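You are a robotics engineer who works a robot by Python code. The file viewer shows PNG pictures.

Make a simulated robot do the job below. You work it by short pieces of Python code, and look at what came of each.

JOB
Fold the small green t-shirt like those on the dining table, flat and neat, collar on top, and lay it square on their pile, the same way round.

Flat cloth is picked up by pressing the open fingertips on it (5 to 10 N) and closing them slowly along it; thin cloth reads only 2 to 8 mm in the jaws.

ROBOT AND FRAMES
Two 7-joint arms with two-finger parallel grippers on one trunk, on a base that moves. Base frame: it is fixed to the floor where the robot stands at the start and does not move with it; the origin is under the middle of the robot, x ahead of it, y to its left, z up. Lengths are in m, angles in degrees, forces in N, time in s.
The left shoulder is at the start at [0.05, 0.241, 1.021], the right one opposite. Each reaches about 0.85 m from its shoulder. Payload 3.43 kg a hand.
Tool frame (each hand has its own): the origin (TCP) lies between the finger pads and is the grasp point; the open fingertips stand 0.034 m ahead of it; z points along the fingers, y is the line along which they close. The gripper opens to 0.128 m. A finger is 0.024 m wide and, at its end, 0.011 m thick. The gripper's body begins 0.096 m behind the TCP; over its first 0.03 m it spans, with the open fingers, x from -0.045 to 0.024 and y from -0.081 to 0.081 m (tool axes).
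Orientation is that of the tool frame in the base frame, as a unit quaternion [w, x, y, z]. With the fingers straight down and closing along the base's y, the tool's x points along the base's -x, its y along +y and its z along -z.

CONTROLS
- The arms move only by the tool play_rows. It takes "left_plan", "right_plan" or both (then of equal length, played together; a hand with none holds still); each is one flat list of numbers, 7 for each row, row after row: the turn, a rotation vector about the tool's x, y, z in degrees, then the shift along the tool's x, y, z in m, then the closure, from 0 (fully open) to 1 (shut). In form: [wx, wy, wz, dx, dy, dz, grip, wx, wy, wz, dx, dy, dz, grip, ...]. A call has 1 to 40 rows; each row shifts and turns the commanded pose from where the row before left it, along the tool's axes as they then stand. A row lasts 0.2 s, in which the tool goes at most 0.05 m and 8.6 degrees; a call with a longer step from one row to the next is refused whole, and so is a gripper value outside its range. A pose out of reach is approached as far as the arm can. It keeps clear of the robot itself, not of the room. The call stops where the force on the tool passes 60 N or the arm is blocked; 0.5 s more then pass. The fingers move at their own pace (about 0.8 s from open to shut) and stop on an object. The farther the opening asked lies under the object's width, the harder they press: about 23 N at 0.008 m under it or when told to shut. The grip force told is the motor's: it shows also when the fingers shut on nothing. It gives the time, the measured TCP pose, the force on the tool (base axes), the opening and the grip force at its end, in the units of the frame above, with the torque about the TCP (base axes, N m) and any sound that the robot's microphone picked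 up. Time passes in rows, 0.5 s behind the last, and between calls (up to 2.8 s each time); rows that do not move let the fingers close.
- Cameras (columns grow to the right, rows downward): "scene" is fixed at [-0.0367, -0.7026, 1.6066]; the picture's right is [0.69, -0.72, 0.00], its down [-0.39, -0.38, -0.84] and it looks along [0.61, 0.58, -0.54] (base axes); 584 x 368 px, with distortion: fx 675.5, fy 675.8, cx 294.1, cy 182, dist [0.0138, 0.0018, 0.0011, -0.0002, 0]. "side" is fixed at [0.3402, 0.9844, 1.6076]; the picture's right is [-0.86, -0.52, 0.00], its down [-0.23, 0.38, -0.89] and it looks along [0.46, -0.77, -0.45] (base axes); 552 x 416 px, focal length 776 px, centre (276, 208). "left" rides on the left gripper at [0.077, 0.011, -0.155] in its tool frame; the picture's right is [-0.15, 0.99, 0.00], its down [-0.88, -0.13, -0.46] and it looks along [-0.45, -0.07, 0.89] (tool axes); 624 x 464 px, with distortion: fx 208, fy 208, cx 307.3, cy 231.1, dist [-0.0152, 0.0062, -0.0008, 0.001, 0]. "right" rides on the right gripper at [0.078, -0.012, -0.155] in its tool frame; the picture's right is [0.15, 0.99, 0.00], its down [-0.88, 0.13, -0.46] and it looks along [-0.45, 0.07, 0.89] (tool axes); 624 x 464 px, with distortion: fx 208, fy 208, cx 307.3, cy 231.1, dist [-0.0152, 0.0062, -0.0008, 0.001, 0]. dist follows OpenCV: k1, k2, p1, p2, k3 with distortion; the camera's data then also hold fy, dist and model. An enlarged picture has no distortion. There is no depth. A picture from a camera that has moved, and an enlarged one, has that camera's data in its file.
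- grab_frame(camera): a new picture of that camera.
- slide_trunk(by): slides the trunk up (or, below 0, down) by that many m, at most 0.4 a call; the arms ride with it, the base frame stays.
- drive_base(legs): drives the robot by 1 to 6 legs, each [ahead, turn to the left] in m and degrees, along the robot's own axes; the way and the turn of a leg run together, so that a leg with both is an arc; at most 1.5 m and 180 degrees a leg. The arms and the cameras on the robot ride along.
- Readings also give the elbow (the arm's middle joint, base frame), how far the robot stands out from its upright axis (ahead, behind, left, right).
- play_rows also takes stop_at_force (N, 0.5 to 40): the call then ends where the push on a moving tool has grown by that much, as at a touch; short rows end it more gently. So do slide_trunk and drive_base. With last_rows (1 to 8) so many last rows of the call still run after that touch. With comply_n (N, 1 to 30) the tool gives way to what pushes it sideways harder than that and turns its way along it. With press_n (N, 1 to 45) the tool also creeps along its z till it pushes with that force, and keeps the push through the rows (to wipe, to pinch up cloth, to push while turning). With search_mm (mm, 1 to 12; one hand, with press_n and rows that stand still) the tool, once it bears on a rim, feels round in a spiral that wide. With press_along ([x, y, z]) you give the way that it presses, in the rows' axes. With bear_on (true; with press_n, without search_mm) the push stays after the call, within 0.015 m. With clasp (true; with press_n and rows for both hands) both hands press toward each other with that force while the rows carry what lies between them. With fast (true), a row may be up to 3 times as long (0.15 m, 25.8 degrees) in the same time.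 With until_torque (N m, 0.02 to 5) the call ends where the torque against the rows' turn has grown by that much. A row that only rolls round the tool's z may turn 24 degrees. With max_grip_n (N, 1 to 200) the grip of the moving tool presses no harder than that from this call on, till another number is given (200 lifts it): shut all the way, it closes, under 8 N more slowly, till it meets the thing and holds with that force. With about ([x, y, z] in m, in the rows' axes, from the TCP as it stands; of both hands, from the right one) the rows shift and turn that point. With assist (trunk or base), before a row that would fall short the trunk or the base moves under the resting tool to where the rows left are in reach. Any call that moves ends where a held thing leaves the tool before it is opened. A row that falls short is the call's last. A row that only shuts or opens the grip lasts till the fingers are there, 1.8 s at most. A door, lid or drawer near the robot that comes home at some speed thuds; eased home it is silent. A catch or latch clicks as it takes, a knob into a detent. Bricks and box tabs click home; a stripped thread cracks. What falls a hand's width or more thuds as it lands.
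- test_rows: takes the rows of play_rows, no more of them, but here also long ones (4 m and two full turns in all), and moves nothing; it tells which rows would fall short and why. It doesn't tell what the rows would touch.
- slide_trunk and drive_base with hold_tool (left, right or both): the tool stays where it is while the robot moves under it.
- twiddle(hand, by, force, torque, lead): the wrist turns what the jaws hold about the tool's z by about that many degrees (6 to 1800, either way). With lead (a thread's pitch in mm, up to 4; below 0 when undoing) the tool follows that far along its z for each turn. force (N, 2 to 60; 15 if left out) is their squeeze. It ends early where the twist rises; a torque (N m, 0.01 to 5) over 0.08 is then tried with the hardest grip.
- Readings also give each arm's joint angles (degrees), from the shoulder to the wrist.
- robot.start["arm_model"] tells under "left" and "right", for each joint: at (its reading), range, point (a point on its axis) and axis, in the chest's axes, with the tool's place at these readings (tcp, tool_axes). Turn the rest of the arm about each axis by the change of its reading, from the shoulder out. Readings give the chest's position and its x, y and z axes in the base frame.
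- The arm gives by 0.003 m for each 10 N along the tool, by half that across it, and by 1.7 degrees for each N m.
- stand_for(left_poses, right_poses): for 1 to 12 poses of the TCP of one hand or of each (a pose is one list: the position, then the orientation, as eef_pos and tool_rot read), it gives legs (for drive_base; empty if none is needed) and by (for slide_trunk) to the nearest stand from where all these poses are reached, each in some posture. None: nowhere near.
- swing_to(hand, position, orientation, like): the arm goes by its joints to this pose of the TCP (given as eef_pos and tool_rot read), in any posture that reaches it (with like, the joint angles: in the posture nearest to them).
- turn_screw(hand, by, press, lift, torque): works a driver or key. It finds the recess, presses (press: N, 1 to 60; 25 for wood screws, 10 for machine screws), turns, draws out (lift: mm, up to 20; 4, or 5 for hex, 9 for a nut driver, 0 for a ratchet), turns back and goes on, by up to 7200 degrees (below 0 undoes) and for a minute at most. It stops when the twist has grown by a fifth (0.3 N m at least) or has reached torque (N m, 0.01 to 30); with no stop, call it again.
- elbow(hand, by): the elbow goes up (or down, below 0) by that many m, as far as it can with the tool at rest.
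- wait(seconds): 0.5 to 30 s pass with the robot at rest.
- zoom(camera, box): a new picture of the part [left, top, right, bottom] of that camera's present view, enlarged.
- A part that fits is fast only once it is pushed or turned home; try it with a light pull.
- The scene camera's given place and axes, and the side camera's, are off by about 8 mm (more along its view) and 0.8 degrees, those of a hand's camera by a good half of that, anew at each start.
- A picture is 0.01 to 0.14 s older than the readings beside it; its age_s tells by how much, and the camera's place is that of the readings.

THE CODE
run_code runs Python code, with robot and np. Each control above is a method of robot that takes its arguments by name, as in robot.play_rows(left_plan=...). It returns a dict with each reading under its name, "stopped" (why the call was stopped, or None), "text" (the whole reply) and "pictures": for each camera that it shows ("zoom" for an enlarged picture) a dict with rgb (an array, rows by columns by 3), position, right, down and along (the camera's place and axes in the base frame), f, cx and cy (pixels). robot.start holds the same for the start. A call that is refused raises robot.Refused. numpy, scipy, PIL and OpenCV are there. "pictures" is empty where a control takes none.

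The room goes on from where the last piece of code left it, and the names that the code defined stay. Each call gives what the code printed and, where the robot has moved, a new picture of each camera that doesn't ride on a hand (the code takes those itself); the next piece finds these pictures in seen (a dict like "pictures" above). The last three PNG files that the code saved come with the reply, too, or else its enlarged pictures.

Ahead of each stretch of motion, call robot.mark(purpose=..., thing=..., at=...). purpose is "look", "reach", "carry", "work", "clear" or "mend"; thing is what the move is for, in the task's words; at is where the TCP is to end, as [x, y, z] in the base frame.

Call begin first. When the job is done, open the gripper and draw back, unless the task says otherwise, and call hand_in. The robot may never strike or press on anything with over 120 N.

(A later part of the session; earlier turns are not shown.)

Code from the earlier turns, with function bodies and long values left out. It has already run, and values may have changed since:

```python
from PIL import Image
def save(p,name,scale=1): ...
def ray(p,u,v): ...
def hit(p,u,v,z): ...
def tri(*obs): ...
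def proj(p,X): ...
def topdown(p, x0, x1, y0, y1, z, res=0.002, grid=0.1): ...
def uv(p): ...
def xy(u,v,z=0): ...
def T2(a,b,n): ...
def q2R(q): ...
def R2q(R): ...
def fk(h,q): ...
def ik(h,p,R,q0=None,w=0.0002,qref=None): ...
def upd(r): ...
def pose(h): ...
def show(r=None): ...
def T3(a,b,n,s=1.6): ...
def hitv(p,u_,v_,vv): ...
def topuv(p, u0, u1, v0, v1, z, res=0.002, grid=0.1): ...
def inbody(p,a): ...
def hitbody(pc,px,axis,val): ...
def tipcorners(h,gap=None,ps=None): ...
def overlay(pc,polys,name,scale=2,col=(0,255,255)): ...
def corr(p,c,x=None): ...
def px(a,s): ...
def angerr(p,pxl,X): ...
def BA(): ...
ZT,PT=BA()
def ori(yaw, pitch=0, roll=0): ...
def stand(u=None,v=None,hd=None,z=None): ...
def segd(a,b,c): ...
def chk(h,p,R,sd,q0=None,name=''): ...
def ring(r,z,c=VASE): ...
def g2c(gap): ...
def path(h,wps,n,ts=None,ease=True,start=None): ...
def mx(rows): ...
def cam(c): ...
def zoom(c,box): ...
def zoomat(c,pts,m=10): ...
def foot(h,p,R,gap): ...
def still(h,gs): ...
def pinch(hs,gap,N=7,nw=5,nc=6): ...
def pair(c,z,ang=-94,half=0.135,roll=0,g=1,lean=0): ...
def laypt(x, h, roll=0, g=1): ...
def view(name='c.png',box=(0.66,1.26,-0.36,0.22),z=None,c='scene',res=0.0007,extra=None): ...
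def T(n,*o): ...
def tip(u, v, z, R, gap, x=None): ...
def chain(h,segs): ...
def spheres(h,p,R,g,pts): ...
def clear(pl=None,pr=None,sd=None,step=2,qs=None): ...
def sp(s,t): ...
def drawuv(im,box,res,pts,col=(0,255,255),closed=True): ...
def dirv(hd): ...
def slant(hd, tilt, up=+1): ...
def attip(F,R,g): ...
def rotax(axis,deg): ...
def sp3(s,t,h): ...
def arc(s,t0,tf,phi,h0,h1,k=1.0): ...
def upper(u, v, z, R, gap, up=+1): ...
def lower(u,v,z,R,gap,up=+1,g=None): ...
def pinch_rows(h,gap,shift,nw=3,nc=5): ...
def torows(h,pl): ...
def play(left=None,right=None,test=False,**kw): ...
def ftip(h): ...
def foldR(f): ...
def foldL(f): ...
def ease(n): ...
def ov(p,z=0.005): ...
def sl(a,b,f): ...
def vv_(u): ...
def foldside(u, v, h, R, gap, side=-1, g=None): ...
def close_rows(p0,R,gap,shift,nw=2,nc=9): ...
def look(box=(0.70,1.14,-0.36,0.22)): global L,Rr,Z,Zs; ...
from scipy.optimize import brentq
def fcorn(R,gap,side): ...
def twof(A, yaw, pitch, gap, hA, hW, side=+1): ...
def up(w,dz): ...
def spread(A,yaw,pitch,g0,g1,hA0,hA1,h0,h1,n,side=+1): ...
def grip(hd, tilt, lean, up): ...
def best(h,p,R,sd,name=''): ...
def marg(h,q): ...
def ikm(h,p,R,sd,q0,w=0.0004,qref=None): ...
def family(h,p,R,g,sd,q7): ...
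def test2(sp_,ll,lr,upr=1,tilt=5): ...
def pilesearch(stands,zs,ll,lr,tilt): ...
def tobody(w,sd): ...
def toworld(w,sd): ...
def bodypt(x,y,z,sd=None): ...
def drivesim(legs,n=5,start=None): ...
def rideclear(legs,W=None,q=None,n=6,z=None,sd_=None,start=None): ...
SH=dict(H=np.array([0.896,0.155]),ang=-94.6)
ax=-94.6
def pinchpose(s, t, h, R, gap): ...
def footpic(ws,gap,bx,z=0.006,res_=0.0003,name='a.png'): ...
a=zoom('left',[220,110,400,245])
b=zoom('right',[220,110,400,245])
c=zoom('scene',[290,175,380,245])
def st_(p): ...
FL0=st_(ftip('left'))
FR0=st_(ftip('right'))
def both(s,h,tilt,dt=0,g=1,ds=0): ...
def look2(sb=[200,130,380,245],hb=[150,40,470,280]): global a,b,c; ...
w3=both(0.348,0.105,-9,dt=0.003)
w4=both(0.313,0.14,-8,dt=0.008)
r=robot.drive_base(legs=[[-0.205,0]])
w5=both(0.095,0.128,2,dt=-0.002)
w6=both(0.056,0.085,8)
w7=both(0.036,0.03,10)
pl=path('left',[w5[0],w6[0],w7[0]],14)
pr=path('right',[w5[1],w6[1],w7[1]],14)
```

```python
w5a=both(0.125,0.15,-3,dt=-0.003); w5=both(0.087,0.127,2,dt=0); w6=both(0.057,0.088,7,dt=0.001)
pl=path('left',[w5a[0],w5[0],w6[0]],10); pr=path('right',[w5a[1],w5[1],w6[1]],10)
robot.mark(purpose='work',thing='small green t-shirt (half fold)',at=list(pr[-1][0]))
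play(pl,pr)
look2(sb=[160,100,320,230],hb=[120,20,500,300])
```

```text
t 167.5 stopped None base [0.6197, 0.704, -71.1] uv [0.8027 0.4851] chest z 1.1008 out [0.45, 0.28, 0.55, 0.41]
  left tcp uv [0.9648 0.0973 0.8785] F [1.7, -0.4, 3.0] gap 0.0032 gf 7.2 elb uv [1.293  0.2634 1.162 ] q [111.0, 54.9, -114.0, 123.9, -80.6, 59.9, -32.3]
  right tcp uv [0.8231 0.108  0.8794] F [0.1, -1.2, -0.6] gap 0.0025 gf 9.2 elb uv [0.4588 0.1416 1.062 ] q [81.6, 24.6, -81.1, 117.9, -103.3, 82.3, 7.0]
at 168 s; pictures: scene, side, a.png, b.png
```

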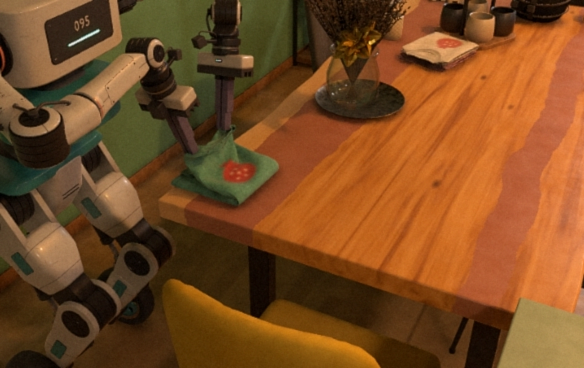

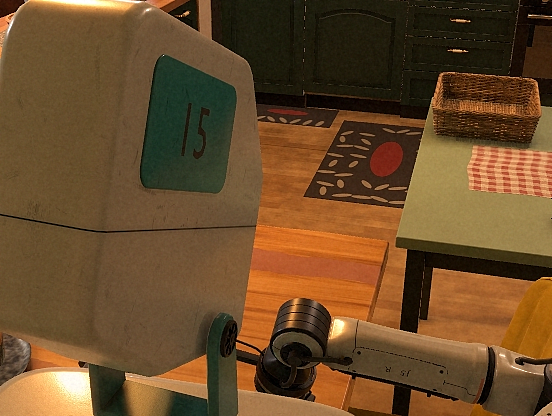

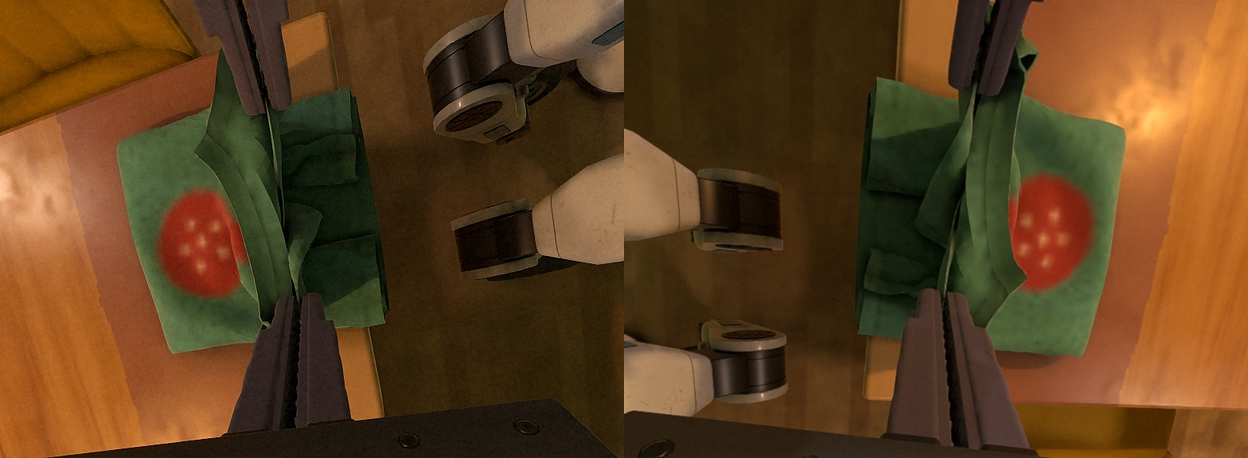

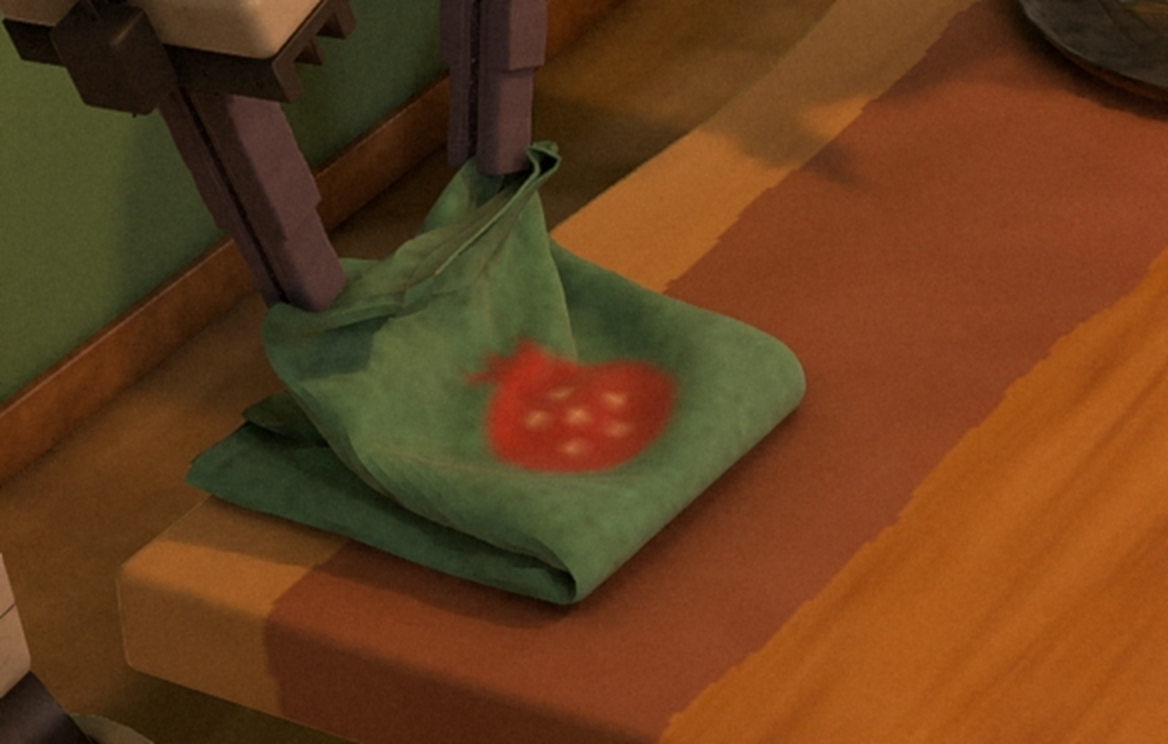

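```python
def hitt(p,q_,t):
    o,d=ray(p,*q_); a_=np.radians(SH['ang']); n=dirv(SH['ang']+90); k=(sp3(0,t,0)-o)@n/(d@n); return st_(o+k*d)
prof=[(578,598),(575,572),(545,552),(480,535),(420,512),(370,480),(330,440),(295,398),(268,355),(266,315)]
P_=np.array([hitt(c,px(q_,2),-0.088) for q_ in prof]); print(P_.round(3)); print(np.linalg.norm(np.diff(P_[1:],axis=0),axis=1).sum())
T('foldN',(a,(117,148),1),(b,(1083-624,355),1)); 
for n,p,q_,h in[('foldN',a,(117,148),0.015),('foldF',a,(172,352),0.015),('foldN',b,(1083-624,355),0.015),('foldF',b,(1125-624,130),0.015),('hemN',a,(350,90),0.008),('hemF',a,(385,323),0.005),('hemF',b,(876-624,78),0.008),('hemN',b,(857-624,333),0.005)]:
    print(n,st_(hit(p,*q_,ZT+h)).round(3))
bx=(0.76,1.04,-0.12,0.2)
Image.fromarray(np.hstack([topuv(p,*bx,ZT+0.012,0.0005,0.02) for p in(a,b)])).save('a.png')
```

```text
[[ 0.199 -0.088  0.013]
 [ 0.198 -0.088  0.025]
 [ 0.185 -0.088  0.029]
 [ 0.155 -0.088  0.027]
 [ 0.126 -0.088  0.028]
 [ 0.103 -0.088  0.035]
 [ 0.085 -0.088  0.047]
 [ 0.07  -0.088  0.062]
 [ 0.058 -0.088  0.077]
 [ 0.059 -0.088  0.096]]
0.1782283629092684
foldN [ 0.7917 -0.0445  0.7679] h 0.009 [0.0, 0.0]
foldN [ 0.203 -0.085  0.015]
foldF [0.195 0.088 0.015]
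foldN [ 0.203 -0.087  0.015]
foldF [0.195 0.092 0.015]
hemN [ 0.012 -0.088  0.008]
hemF [0.005 0.087 0.005]
hemF [0.004 0.086 0.008]
hemN [ 0.01  -0.093  0.005]
at 168 s; pictures: a.png
```

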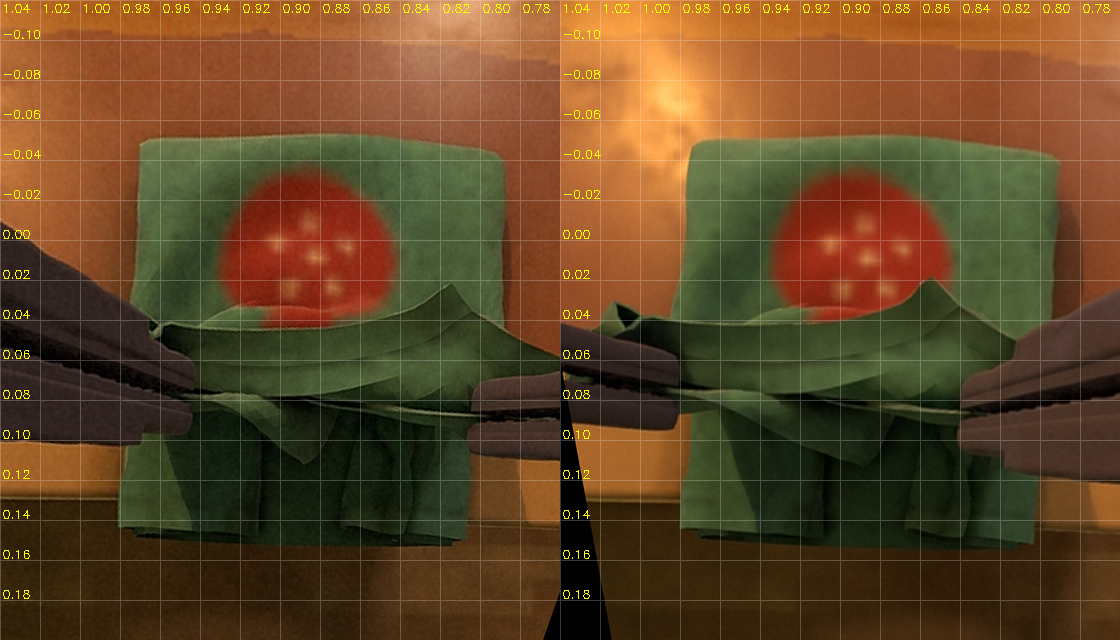

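```python
w7=both(0.036,0.062,10,dt=-0.001); w8=both(0.025,0.027,12,dt=-0.001,ds=-0.002)
pl=path('left',[w7[0],w8[0]],8); pr=path('right',[w7[1],w8[1]],8)
clear(pl,pr); play(pl,pr,test=True)
robot.mark(purpose='work',thing='small green t-shirt (half fold)',at=list(pr[-1][0]))
play(pl,pr)
look2(sb=[160,120,300,220],hb=[120,20,500,300])
bx=(0.76,1.04,-0.12,0.2)
Image.fromarray(np.hstack([topuv(p,*bx,ZT+0.018,0.0005,0.02) for p in(a,b)])).save('c.png')
```

```text
{'arms': (np.float64(0.024), 0, (25, 25)), 'obs': (np.float64(0.163), 7, 'left', 34), 'ik': (np.float64(0.0), 7, 'right')} {'left': array([  97.,   60., -113.,  134., -104.,   56.,  -21.]), 'right': array([  86.,   23.,  -99.,  126., -117.,   72.,   21.])}
[(0.9, 0.0109), (0.9, 0.0107)] every row is in reach
t 173.3 stopped None base [0.6197, 0.704, -71.1] uv [0.8027 0.4851] chest z 1.1008 out [0.41, 0.28, 0.56, 0.4]
  left tcp uv [0.9649 0.1326 0.8178] F [2.8, -1.7, 3.2] gap 0.0032 gf 7.0 elb uv [1.3046 0.2734 1.133 ] q [103.6, 58.7, -119.6, 134.0, -103.1, 52.3, -20.2]
  right tcp uv [0.8236 0.1402 0.817 ] F [-0.1, -0.7, -1.8] gap 0.0025 gf 9.4 elb uv [0.4625 0.1467 1.027 ] q [75.5, 23.7, -89.9, 125.3, -120.3, 80.3, 16.4]
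at 174 s; pictures: scene, side, a.png, b.png, c.png
```

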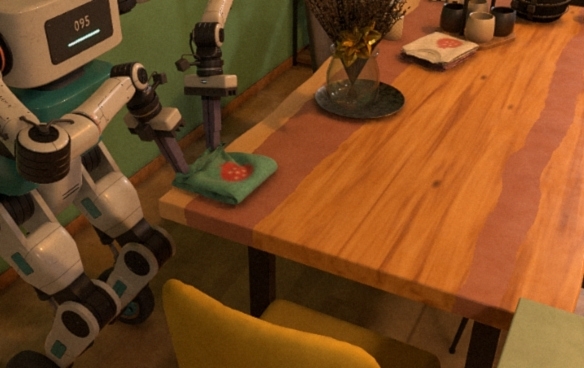

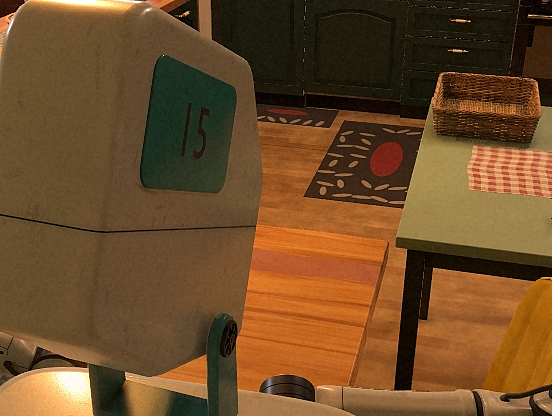

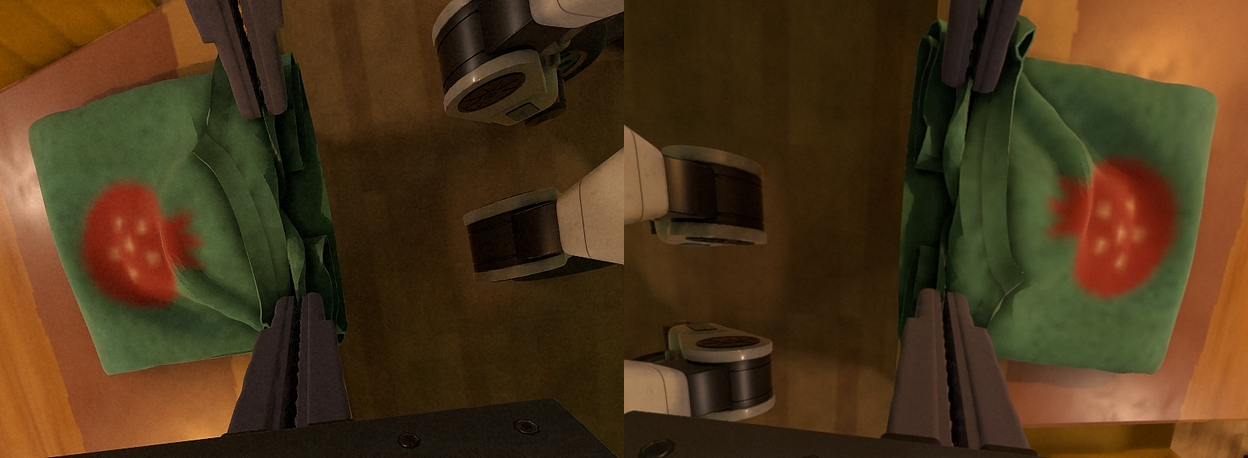

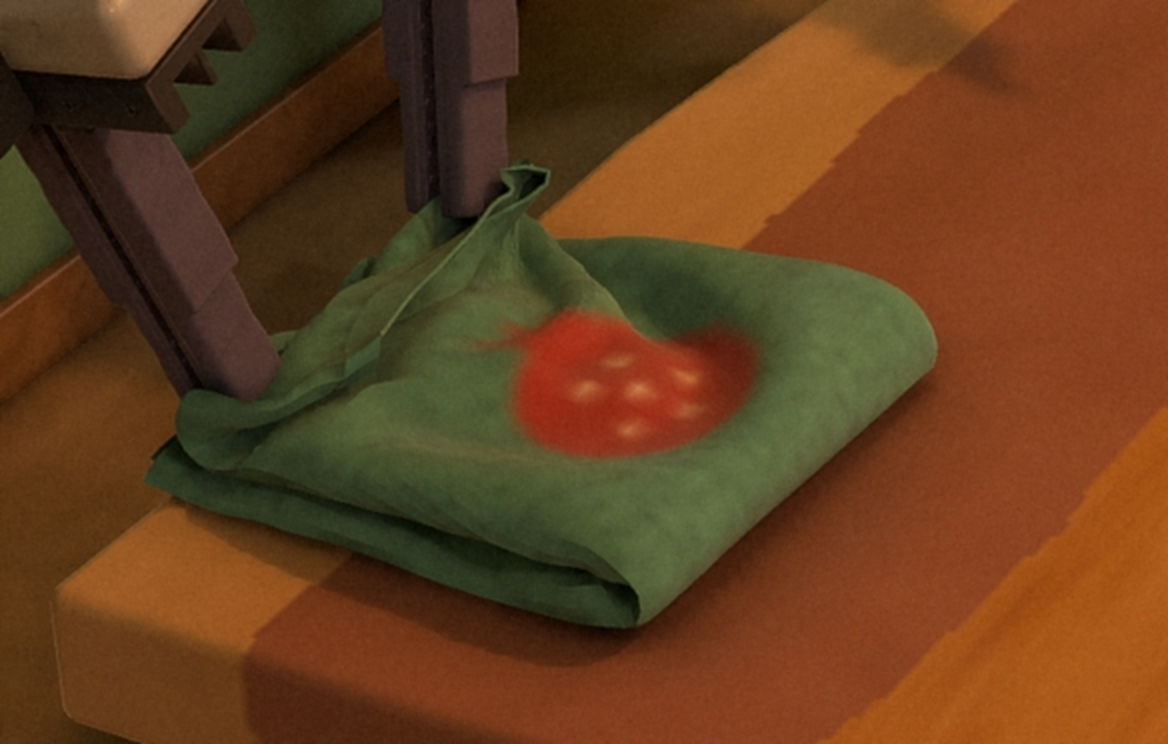

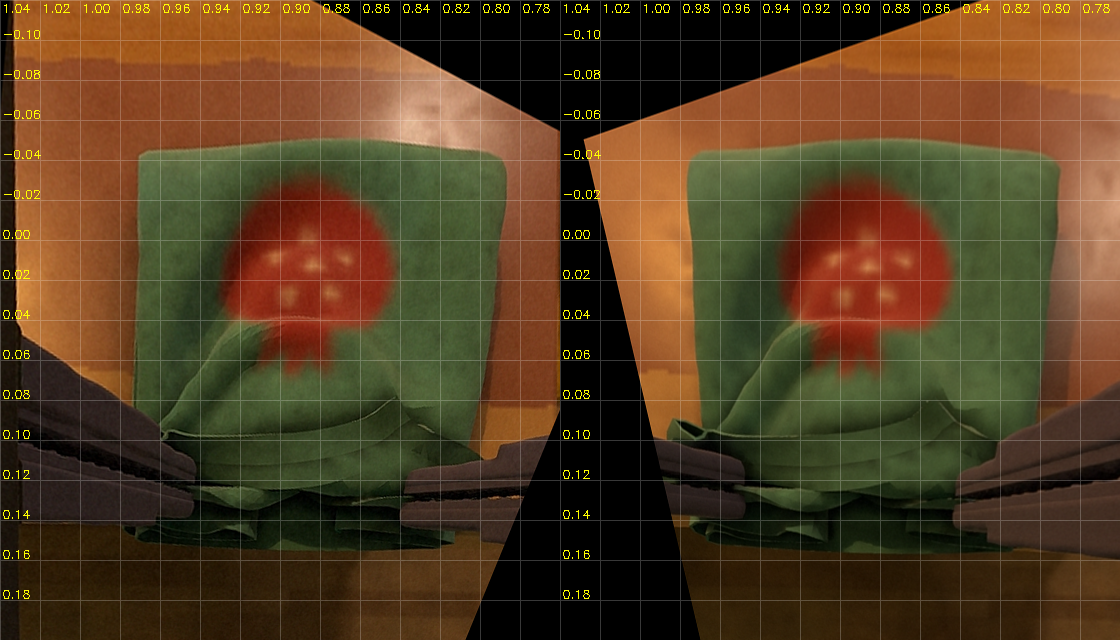

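```python
def gp(s,t,h,tilt,h_,gap): return attip(sp3(s,t,h),grip(ax,tilt,17 if h_=='left' else -17,-1 if h_=='left' else 1),g2c(gap))
TL,TR=FL0[1]-0.001,FR0[1]-0.001
pl=path('left',[gp(0.019,TL,0.028,12,'left',0.016)],3,ease=False); pr=path('right',[gp(0.023,TR,0.028,12,'right',0.016)],3,ease=False)
pl=[(w[0],w[1],g2c(0.016)) for w in pl]; pr=[(w[0],w[1],g2c(0.016)) for w in pr]
pl+=path('left',[gp(0.019,TL,0.055,8,'left',0.016),gp(0.04,TL,0.075,0,'left',0.016)],7,start=pl[-1]); pr+=path('right',[gp(0.023,TR,0.055,8,'right',0.016),gp(0.044,TR,0.075,0,'right',0.016)],7,start=pr[-1])
clear(pl,pr)
robot.mark(purpose='clear',thing='small green t-shirt (half fold)',at=list(pr[-1][0]))
play(pl,pr)
look2(sb=[160,120,300,220],hb=[150,60,470,300])
Image.fromarray(np.hstack([topuv(p,*bx,ZT+0.022,0.0005,0.02) for p in(a,b)])).save('c.png')
```

```text
{'arms': (np.float64(0.024), 0, (25, 25)), 'obs': (np.float64(0.15), 9, 'left', 32), 'ik': (np.float64(0.0), 9, 'right')} {'left': array([ 102.,   54., -105.,  120.,  -78.,   67.,  -33.]), 'right': array([ 90.,  26., -92., 115., -92.,  71.,   5.])}
t 176.4 stopped None base [0.6197, 0.704, -71.1] uv [0.8027 0.4851] chest z 1.1004 out [0.45, 0.28, 0.54, 0.41]
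  left tcp uv [0.9644 0.1098 0.8665] F [2.4, 0.3, 0.5] gap 0.0163 gf 0.1 elb uv [1.2856 0.2531 1.161 ] q [109.7, 52.8, -114.8, 120.6, -74.4, 62.1, -34.7]
  right tcp uv [0.8218 0.1169 0.866 ] F [-1.4, -0.4, 0.4] gap 0.0165 gf 0.0 elb uv [0.4556 0.1447 1.048 ] q [78.9, 25.2, -80.2, 114.9, -98.3, 81.5, 4.1]
at 177 s; pictures: scene, side, a.png, b.png, c.png
```

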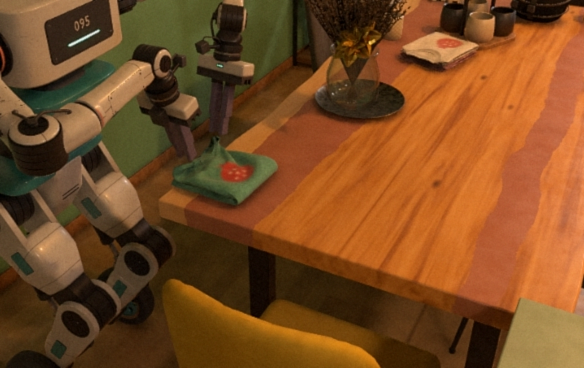

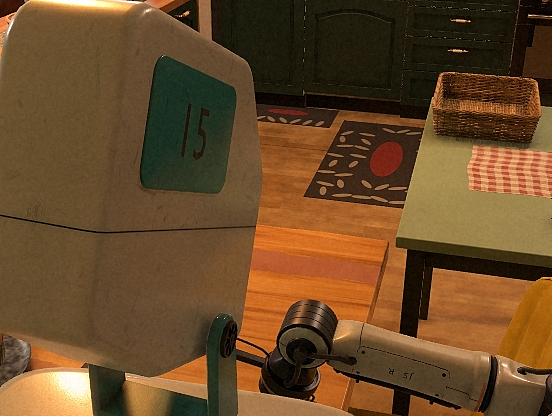

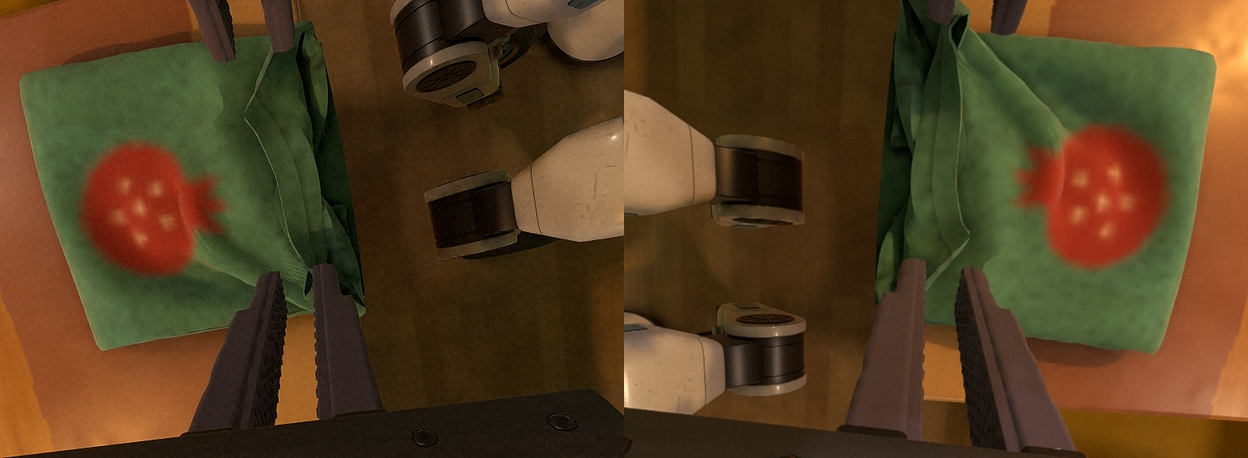

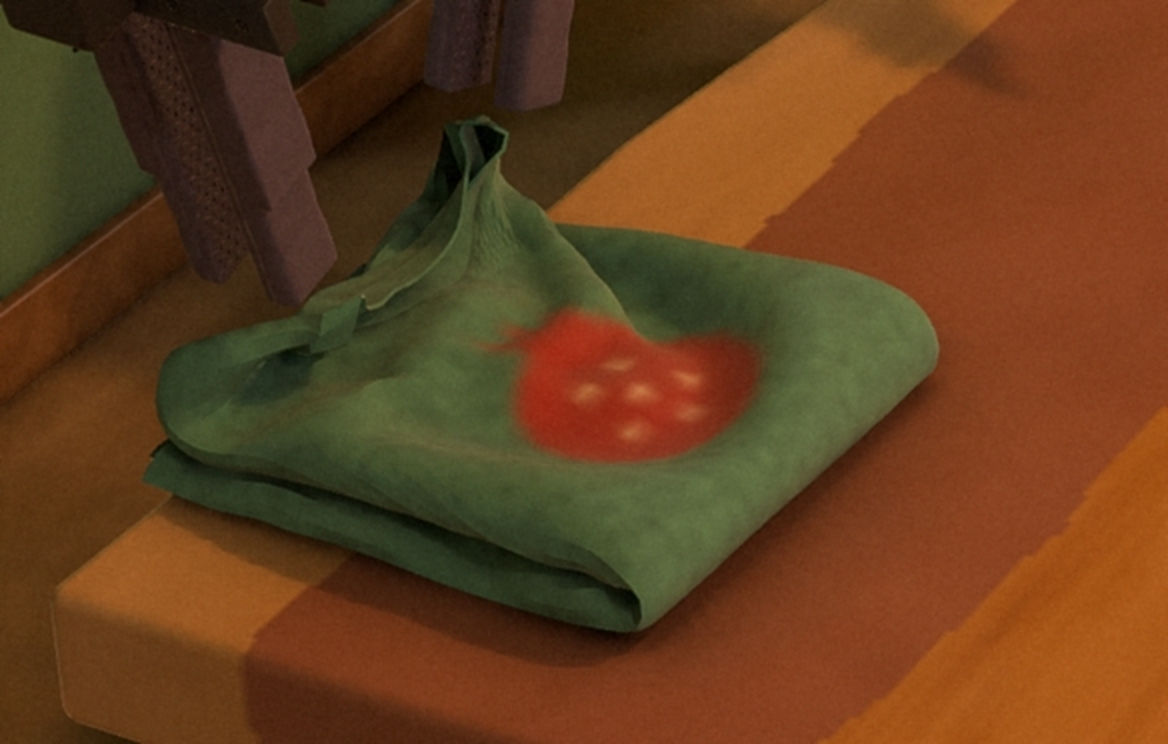

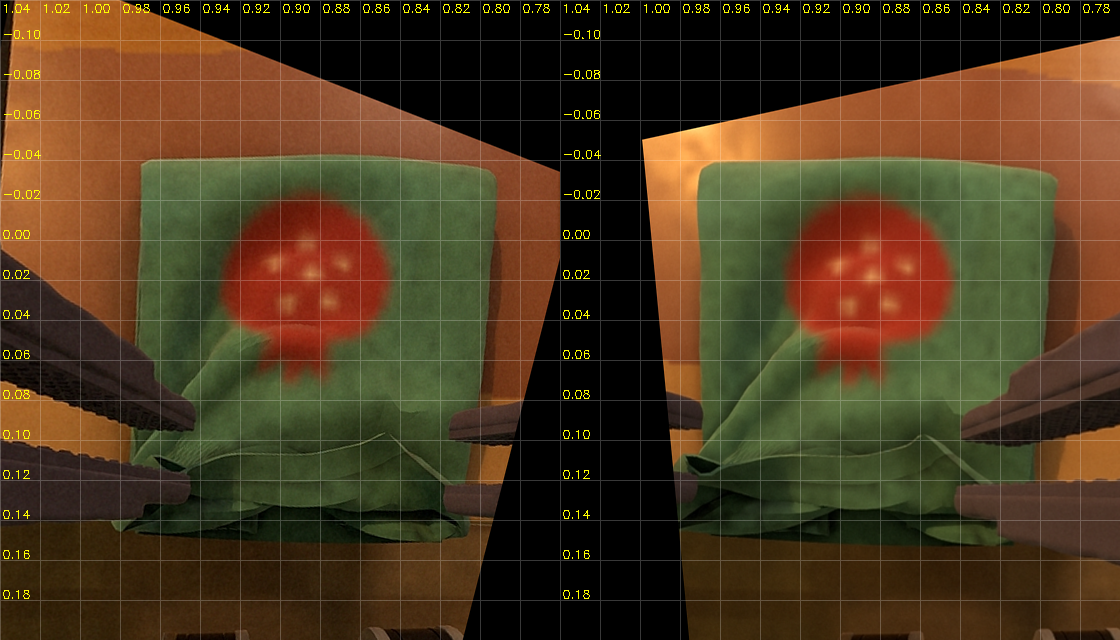

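```python
a2=zoom('left',[255,60,375,260]); b2=zoom('right',[255,20,385,230]); c2=zoom('scene',[170,128,250,190])
Image.fromarray(np.hstack([a2['rgb'],b2['rgb']])).save('a.png'); save(c2,'b.png',2)
print(a2['rgb'].shape,b2['rgb'].shape)
x=T('peak',(b,(957-624,25),1),(c,(478,120),2)); print(st_(x))
x=T('neckN',(a,(245,120),1),(b,(970-624,233),1),(c,(363,298),2)); print(st_(x))
x=T('ridgebase',(a,(195,248),1),(b,(1065-624,135),1),(c,(640,335),2)); print(st_(x))
x=T('seed',(a,(139,208),1),(b,(1105-624,193),1),(c,(640,390),2)); print(st_(x))
```

```text
(458, 624, 3) (458, 624, 3)
peak [0.9498 0.1154 0.8248] h 0.066 [0.0018, 0.0018]
[0.0352 0.0568 0.0663]
neckN [0.8593 0.1008 0.8113] h 0.053 [0.0012, 0.0012, 0.0005]
[ 0.0569 -0.0322  0.0528]
ridgebase [0.9197 0.0433 0.7795] h 0.021 [0.0031, 0.0017, 0.0039]
[0.1094 0.0326 0.021 ]
seed [0.8867 0.0193 0.7861] h 0.028 [0.001, 0.0015, 0.0008]
[0.136  0.0016 0.0276]
at 177 s; pictures: a.png, b.png
```

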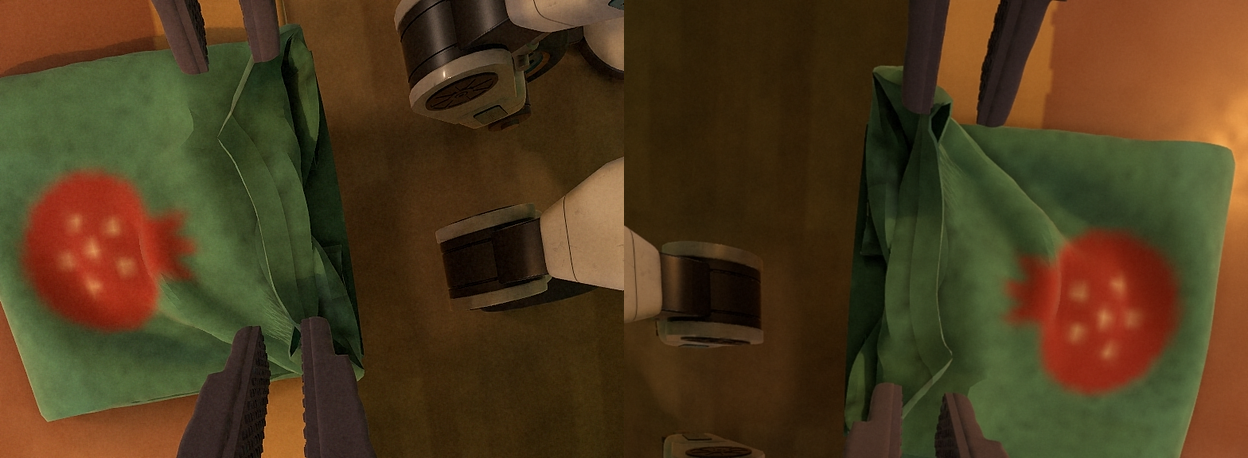

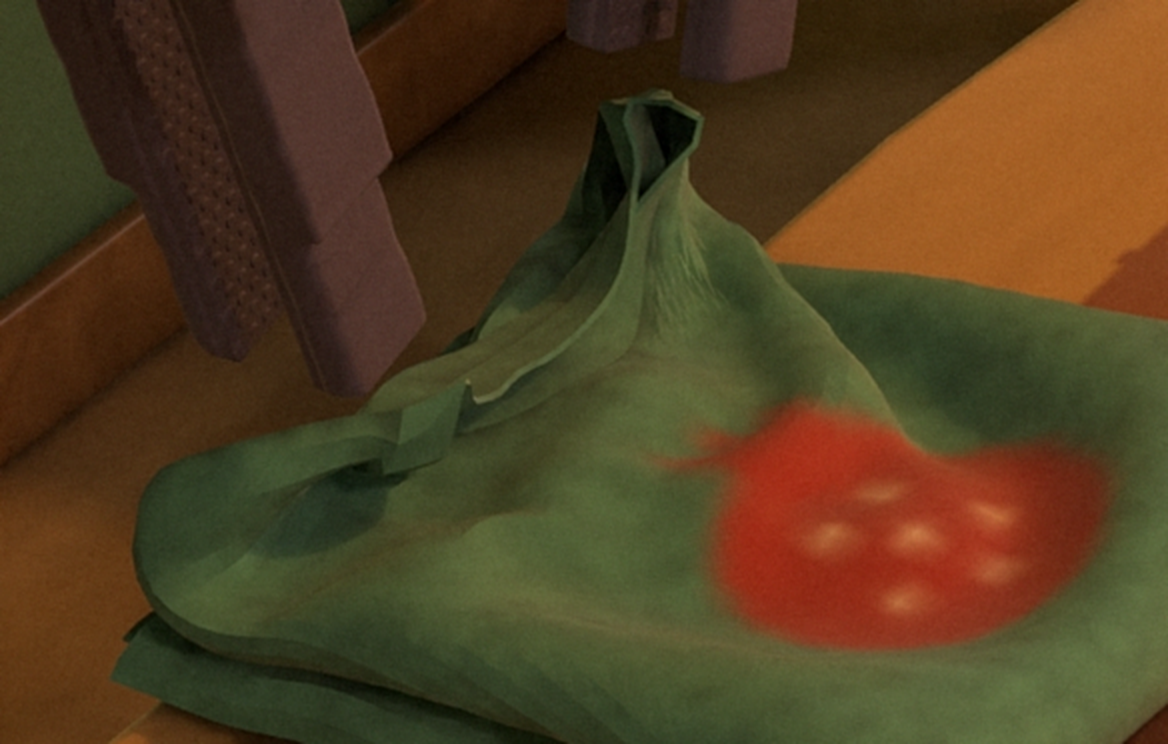

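```python
def two2(h,s,t,gap,hA,hW,lean,hd=None,P=None,base=ZT):
    # far finger (anchor) tip centred over (s,t); lowest corners at hA (far) and hW (near)
    upv=-1 if h=='left' else 1; ln=lean if h=='left' else -lean; hd=ax if hd is None else hd
    f=lambda tl:(lambda R:fcorn(R,gap,-upv)[:,2].min()-fcorn(R,gap,upv)[:,2].min()-(hW-hA))(grip(hd,tl,ln,upv))
    tl=brentq(f,-50,50); R=grip(hd,tl,ln,upv); C=fcorn(R,gap,upv)
    p=(sp3(s,t,0) if P is None else np.array(P,float))-C.mean(0)*[1,1,0]; p[2]=base+hA-C[:,2].min()
    return (p,R,g2c(gap))
def spread2(h,s,t,g0,g1,hA,h0,h1,n,lean):
    W=[two2(h,s,t,g,hA,hh,lean) for g,hh in zip(np.linspace(g0,g1,n+1),np.linspace(h0,h1,n+1))]
    return [(W[i][0],W[i][1],W[min(i+1,n)][2]) for i in range(n+1)],W[0]
n=13
sl_,wl=spread2('left',0.097,0.06,0.0165,0.105,0.0105,0.019,0.017,n,18); sr_,wr=spread2('right',0.097,-0.055,0.0165,0.105,0.0105,0.019,0.017,n,18)
pl=path('left',[up(wl,0.055),wl],11,ts=[0.55,1]); pr=path('right',[up(wr,0.05),wr],11,ts=[0.55,1])
q=clear(pl+sl_,pr+sr_,step=1); play(pl+sl_,pr+sr_,test=True)
for i in(3,5,7,8,10): 
    print([st_((pl[i][0]+fcorn(pl[i][1],0.0165,1))[k]).round(3) for k in(1,3)])
```

```text
{'arms': (np.float64(0.024), 2, (25, 25)), 'obs': (np.float64(0.105), 10, 'left', 34), 'ik': (np.float64(0.0), 24, 'right')} {'left': array([  91.,   53., -105.,  116.,  -82.,   64.,  -36.]), 'right': array([  91.,   24., -103.,  111.,  -92.,   59.,    3.])}
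[(4.5, 0.014), (4.5, 0.0124)] every row is in reach
[array([0.06 , 0.071, 0.075]), array([0.062, 0.05 , 0.082])]
[array([0.068, 0.071, 0.077]), array([0.07 , 0.049, 0.084])]
[array([0.068, 0.071, 0.059]), array([0.07 , 0.049, 0.066])]
[array([0.068, 0.071, 0.045]), array([0.07 , 0.049, 0.052])]
[array([0.068, 0.071, 0.022]), array([0.07 , 0.049, 0.029])]
at 177 s; pictures: scene, side
```

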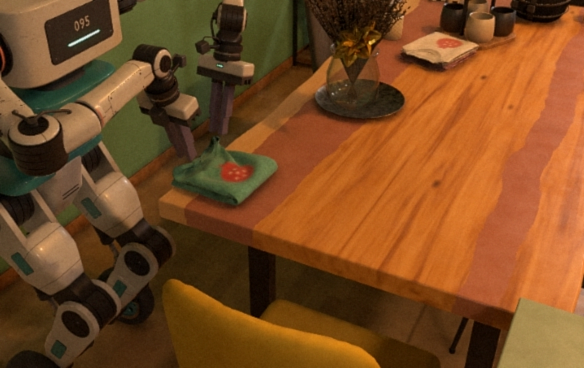

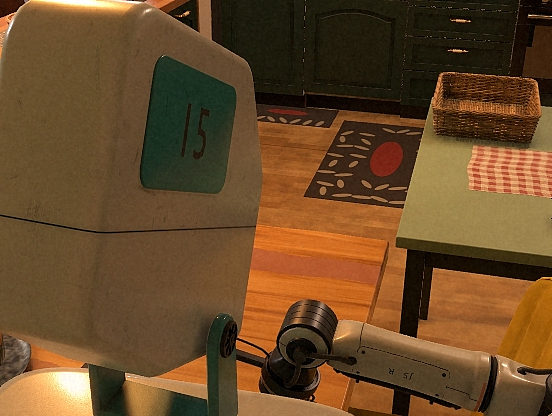

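```python
sl_,wl=spread2('left',0.097,0.067,0.0165,0.105,0.0105,0.019,0.017,n,16); sr_,wr=spread2('right',0.097,-0.053,0.0165,0.105,0.0105,0.019,0.017,n,17)
pl=path('left',[up(wl,0.052),wl],11,ts=[0.55,1]); pr=path('right',[up(wr,0.05),wr],11,ts=[0.55,1])
q=clear(pl+sl_,pr+sr_,step=1)
robot.mark(purpose='work',thing='small green t-shirt (smooth the collar)',at=list(sr_[-1][0]))
play(pl+sl_,pr+sr_)
look2(sb=[160,120,300,220],hb=[130,30,490,300])
Image.fromarray(np.hstack([topuv(p,*bx,ZT+0.022,0.0005,0.02) for p in(a,b)])).save('c.png')
```

```text
{'arms': (np.float64(0.018), 5, (25, 25)), 'obs': (np.float64(0.105), 11, 'left', 34), 'ik': (np.float64(0.0), 24, 'right')} {'left': array([  92.,   52., -105.,  116.,  -83.,   66.,  -35.]), 'right': array([  91.,   23., -104.,  110.,  -91.,   60.,    3.])}
t 182.1 stopped None base [0.6197, 0.704, -71.1] uv [0.8027 0.4851] chest z 1.102 out [0.46, 0.28, 0.54, 0.4]
  left tcp uv [0.9685 0.1065 0.8076] F [5.2, -1.4, 2.1] gap 0.1051 gf 0.9 elb uv [1.2745 0.2346 1.141 ] q [102.9, 49.4, -119.1, 115.6, -77.4, 57.4, -37.1]
  right tcp uv [0.829  0.1176 0.8088] F [-0.7, -0.2, 2.0] gap 0.1053 gf 0.1 elb uv [0.4619 0.148  1.023 ] q [74.0, 23.8, -85.5, 110.1, -101.7, 76.3, 1.5]
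at 182 s; pictures: scene, side, a.png, b.png, c.png
```

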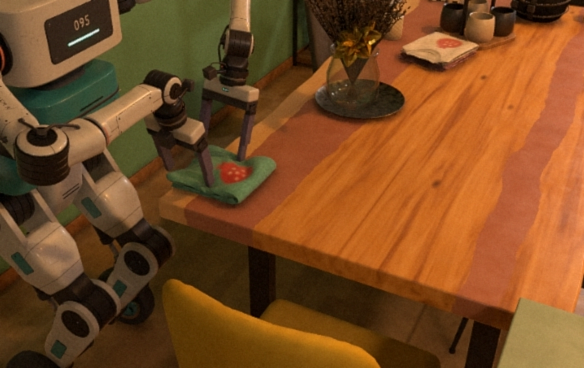

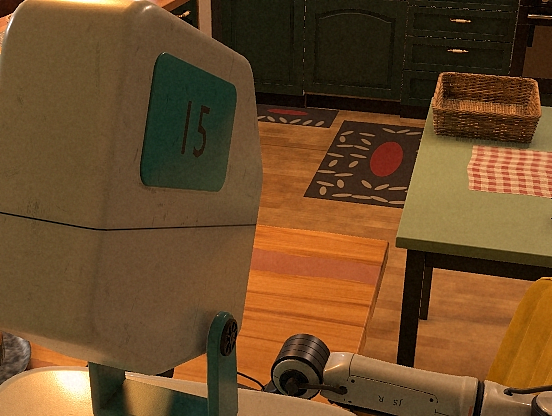

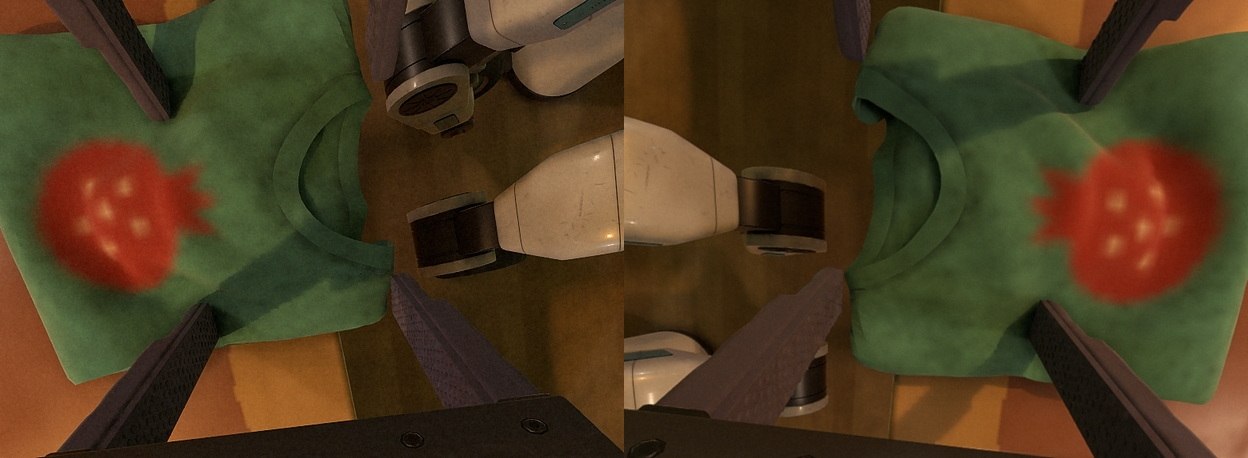

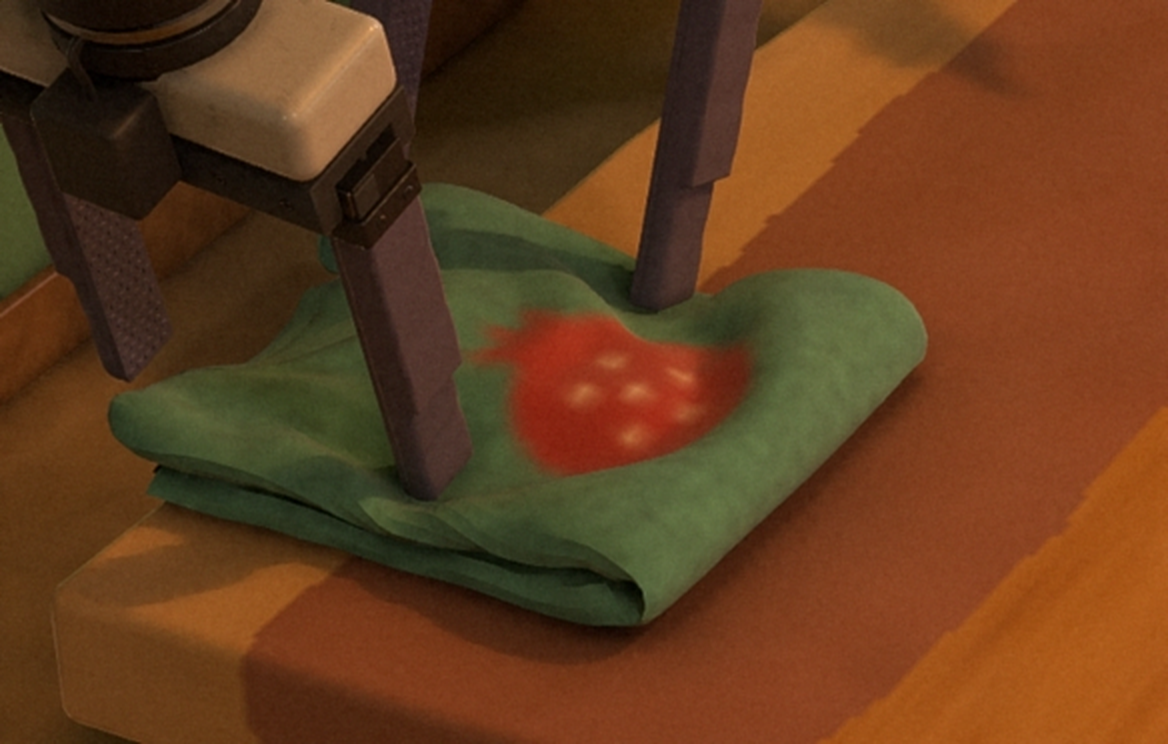

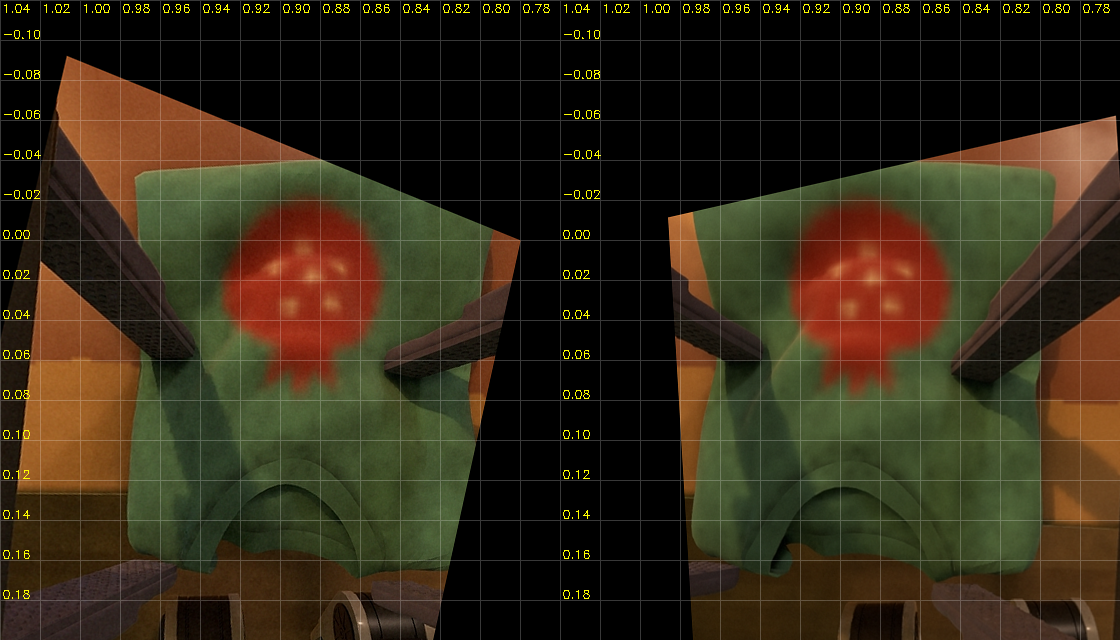

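```python
wl=(sl_[-1][0]-dirv(ax)*0.008-[0,0,0.001],sl_[-1][1],sl_[-1][2]); wr=(sr_[-1][0]-dirv(ax)*0.0155-[0,0,0.001],sr_[-1][1],sr_[-1][2])
pl=path('left',[wl],4,start=sl_[-1]); pr=path('right',[wr],4,start=sr_[-1])
Fl=ftip('left'); Fr=ftip('right')
el=attip(Fl-dirv(ax)*0.015+[0,0,0.07],grip(ax,10,17,-1),g2c(0.115)); er=attip(Fr-dirv(ax)*0.02+[0,0,0.07],grip(ax,10,-18,1),g2c(0.115))
pl+=path('left',[up(wl,0.025),el],7,start=wl); pr+=path('right',[up(wr,0.025),er],7,start=wr)
clear(pl,pr); play(pl,pr,test=True)
robot.mark(purpose='work',thing='small green t-shirt (slide to the table edge)',at=list(wr[0]))
play(pl,pr)
look2(sb=[160,120,300,220],hb=[130,30,490,300])
Image.fromarray(np.hstack([topuv(p,*bx,ZT+0.022,0.0005,0.02) for p in(a,b)])).save('c.png')
```

```text
{'arms': (np.float64(0.018), 0, (25, 25)), 'obs': (np.float64(0.139), 0, 'left', 34), 'ik': (np.float64(0.0), 10, 'right')} {'left': array([ 105.,   62., -107.,  133.,  -89.,   63.,  -27.]), 'right': array([  94.,   23.,  -94.,  126., -104.,   72.,   20.])}
[(3.1, 0.0137), (3.1, 0.0138)] every row is in reach
t 184.9 stopped None base [0.6197, 0.704, -71.1] uv [0.8027 0.4851] chest z 1.1014 out [0.44, 0.28, 0.56, 0.4]
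  left tcp uv [0.9705 0.1283 0.8775] F [1.8, -1.4, 1.5] gap 0.1142 gf 0.1 elb uv [1.3077 0.287  1.163 ] q [114.2, 59.8, -117.3, 133.1, -86.8, 58.1, -26.6]
  right tcp uv [0.8309 0.1453 0.8777] F [-0.9, -1.1, -0.2] gap 0.1151 gf 0.0 elb uv [0.4664 0.1392 1.062 ] q [81.8, 23.0, -83.2, 126.1, -108.8, 82.8, 16.5]
at 185 s; pictures: scene, side, a.png, b.png, c.png
```

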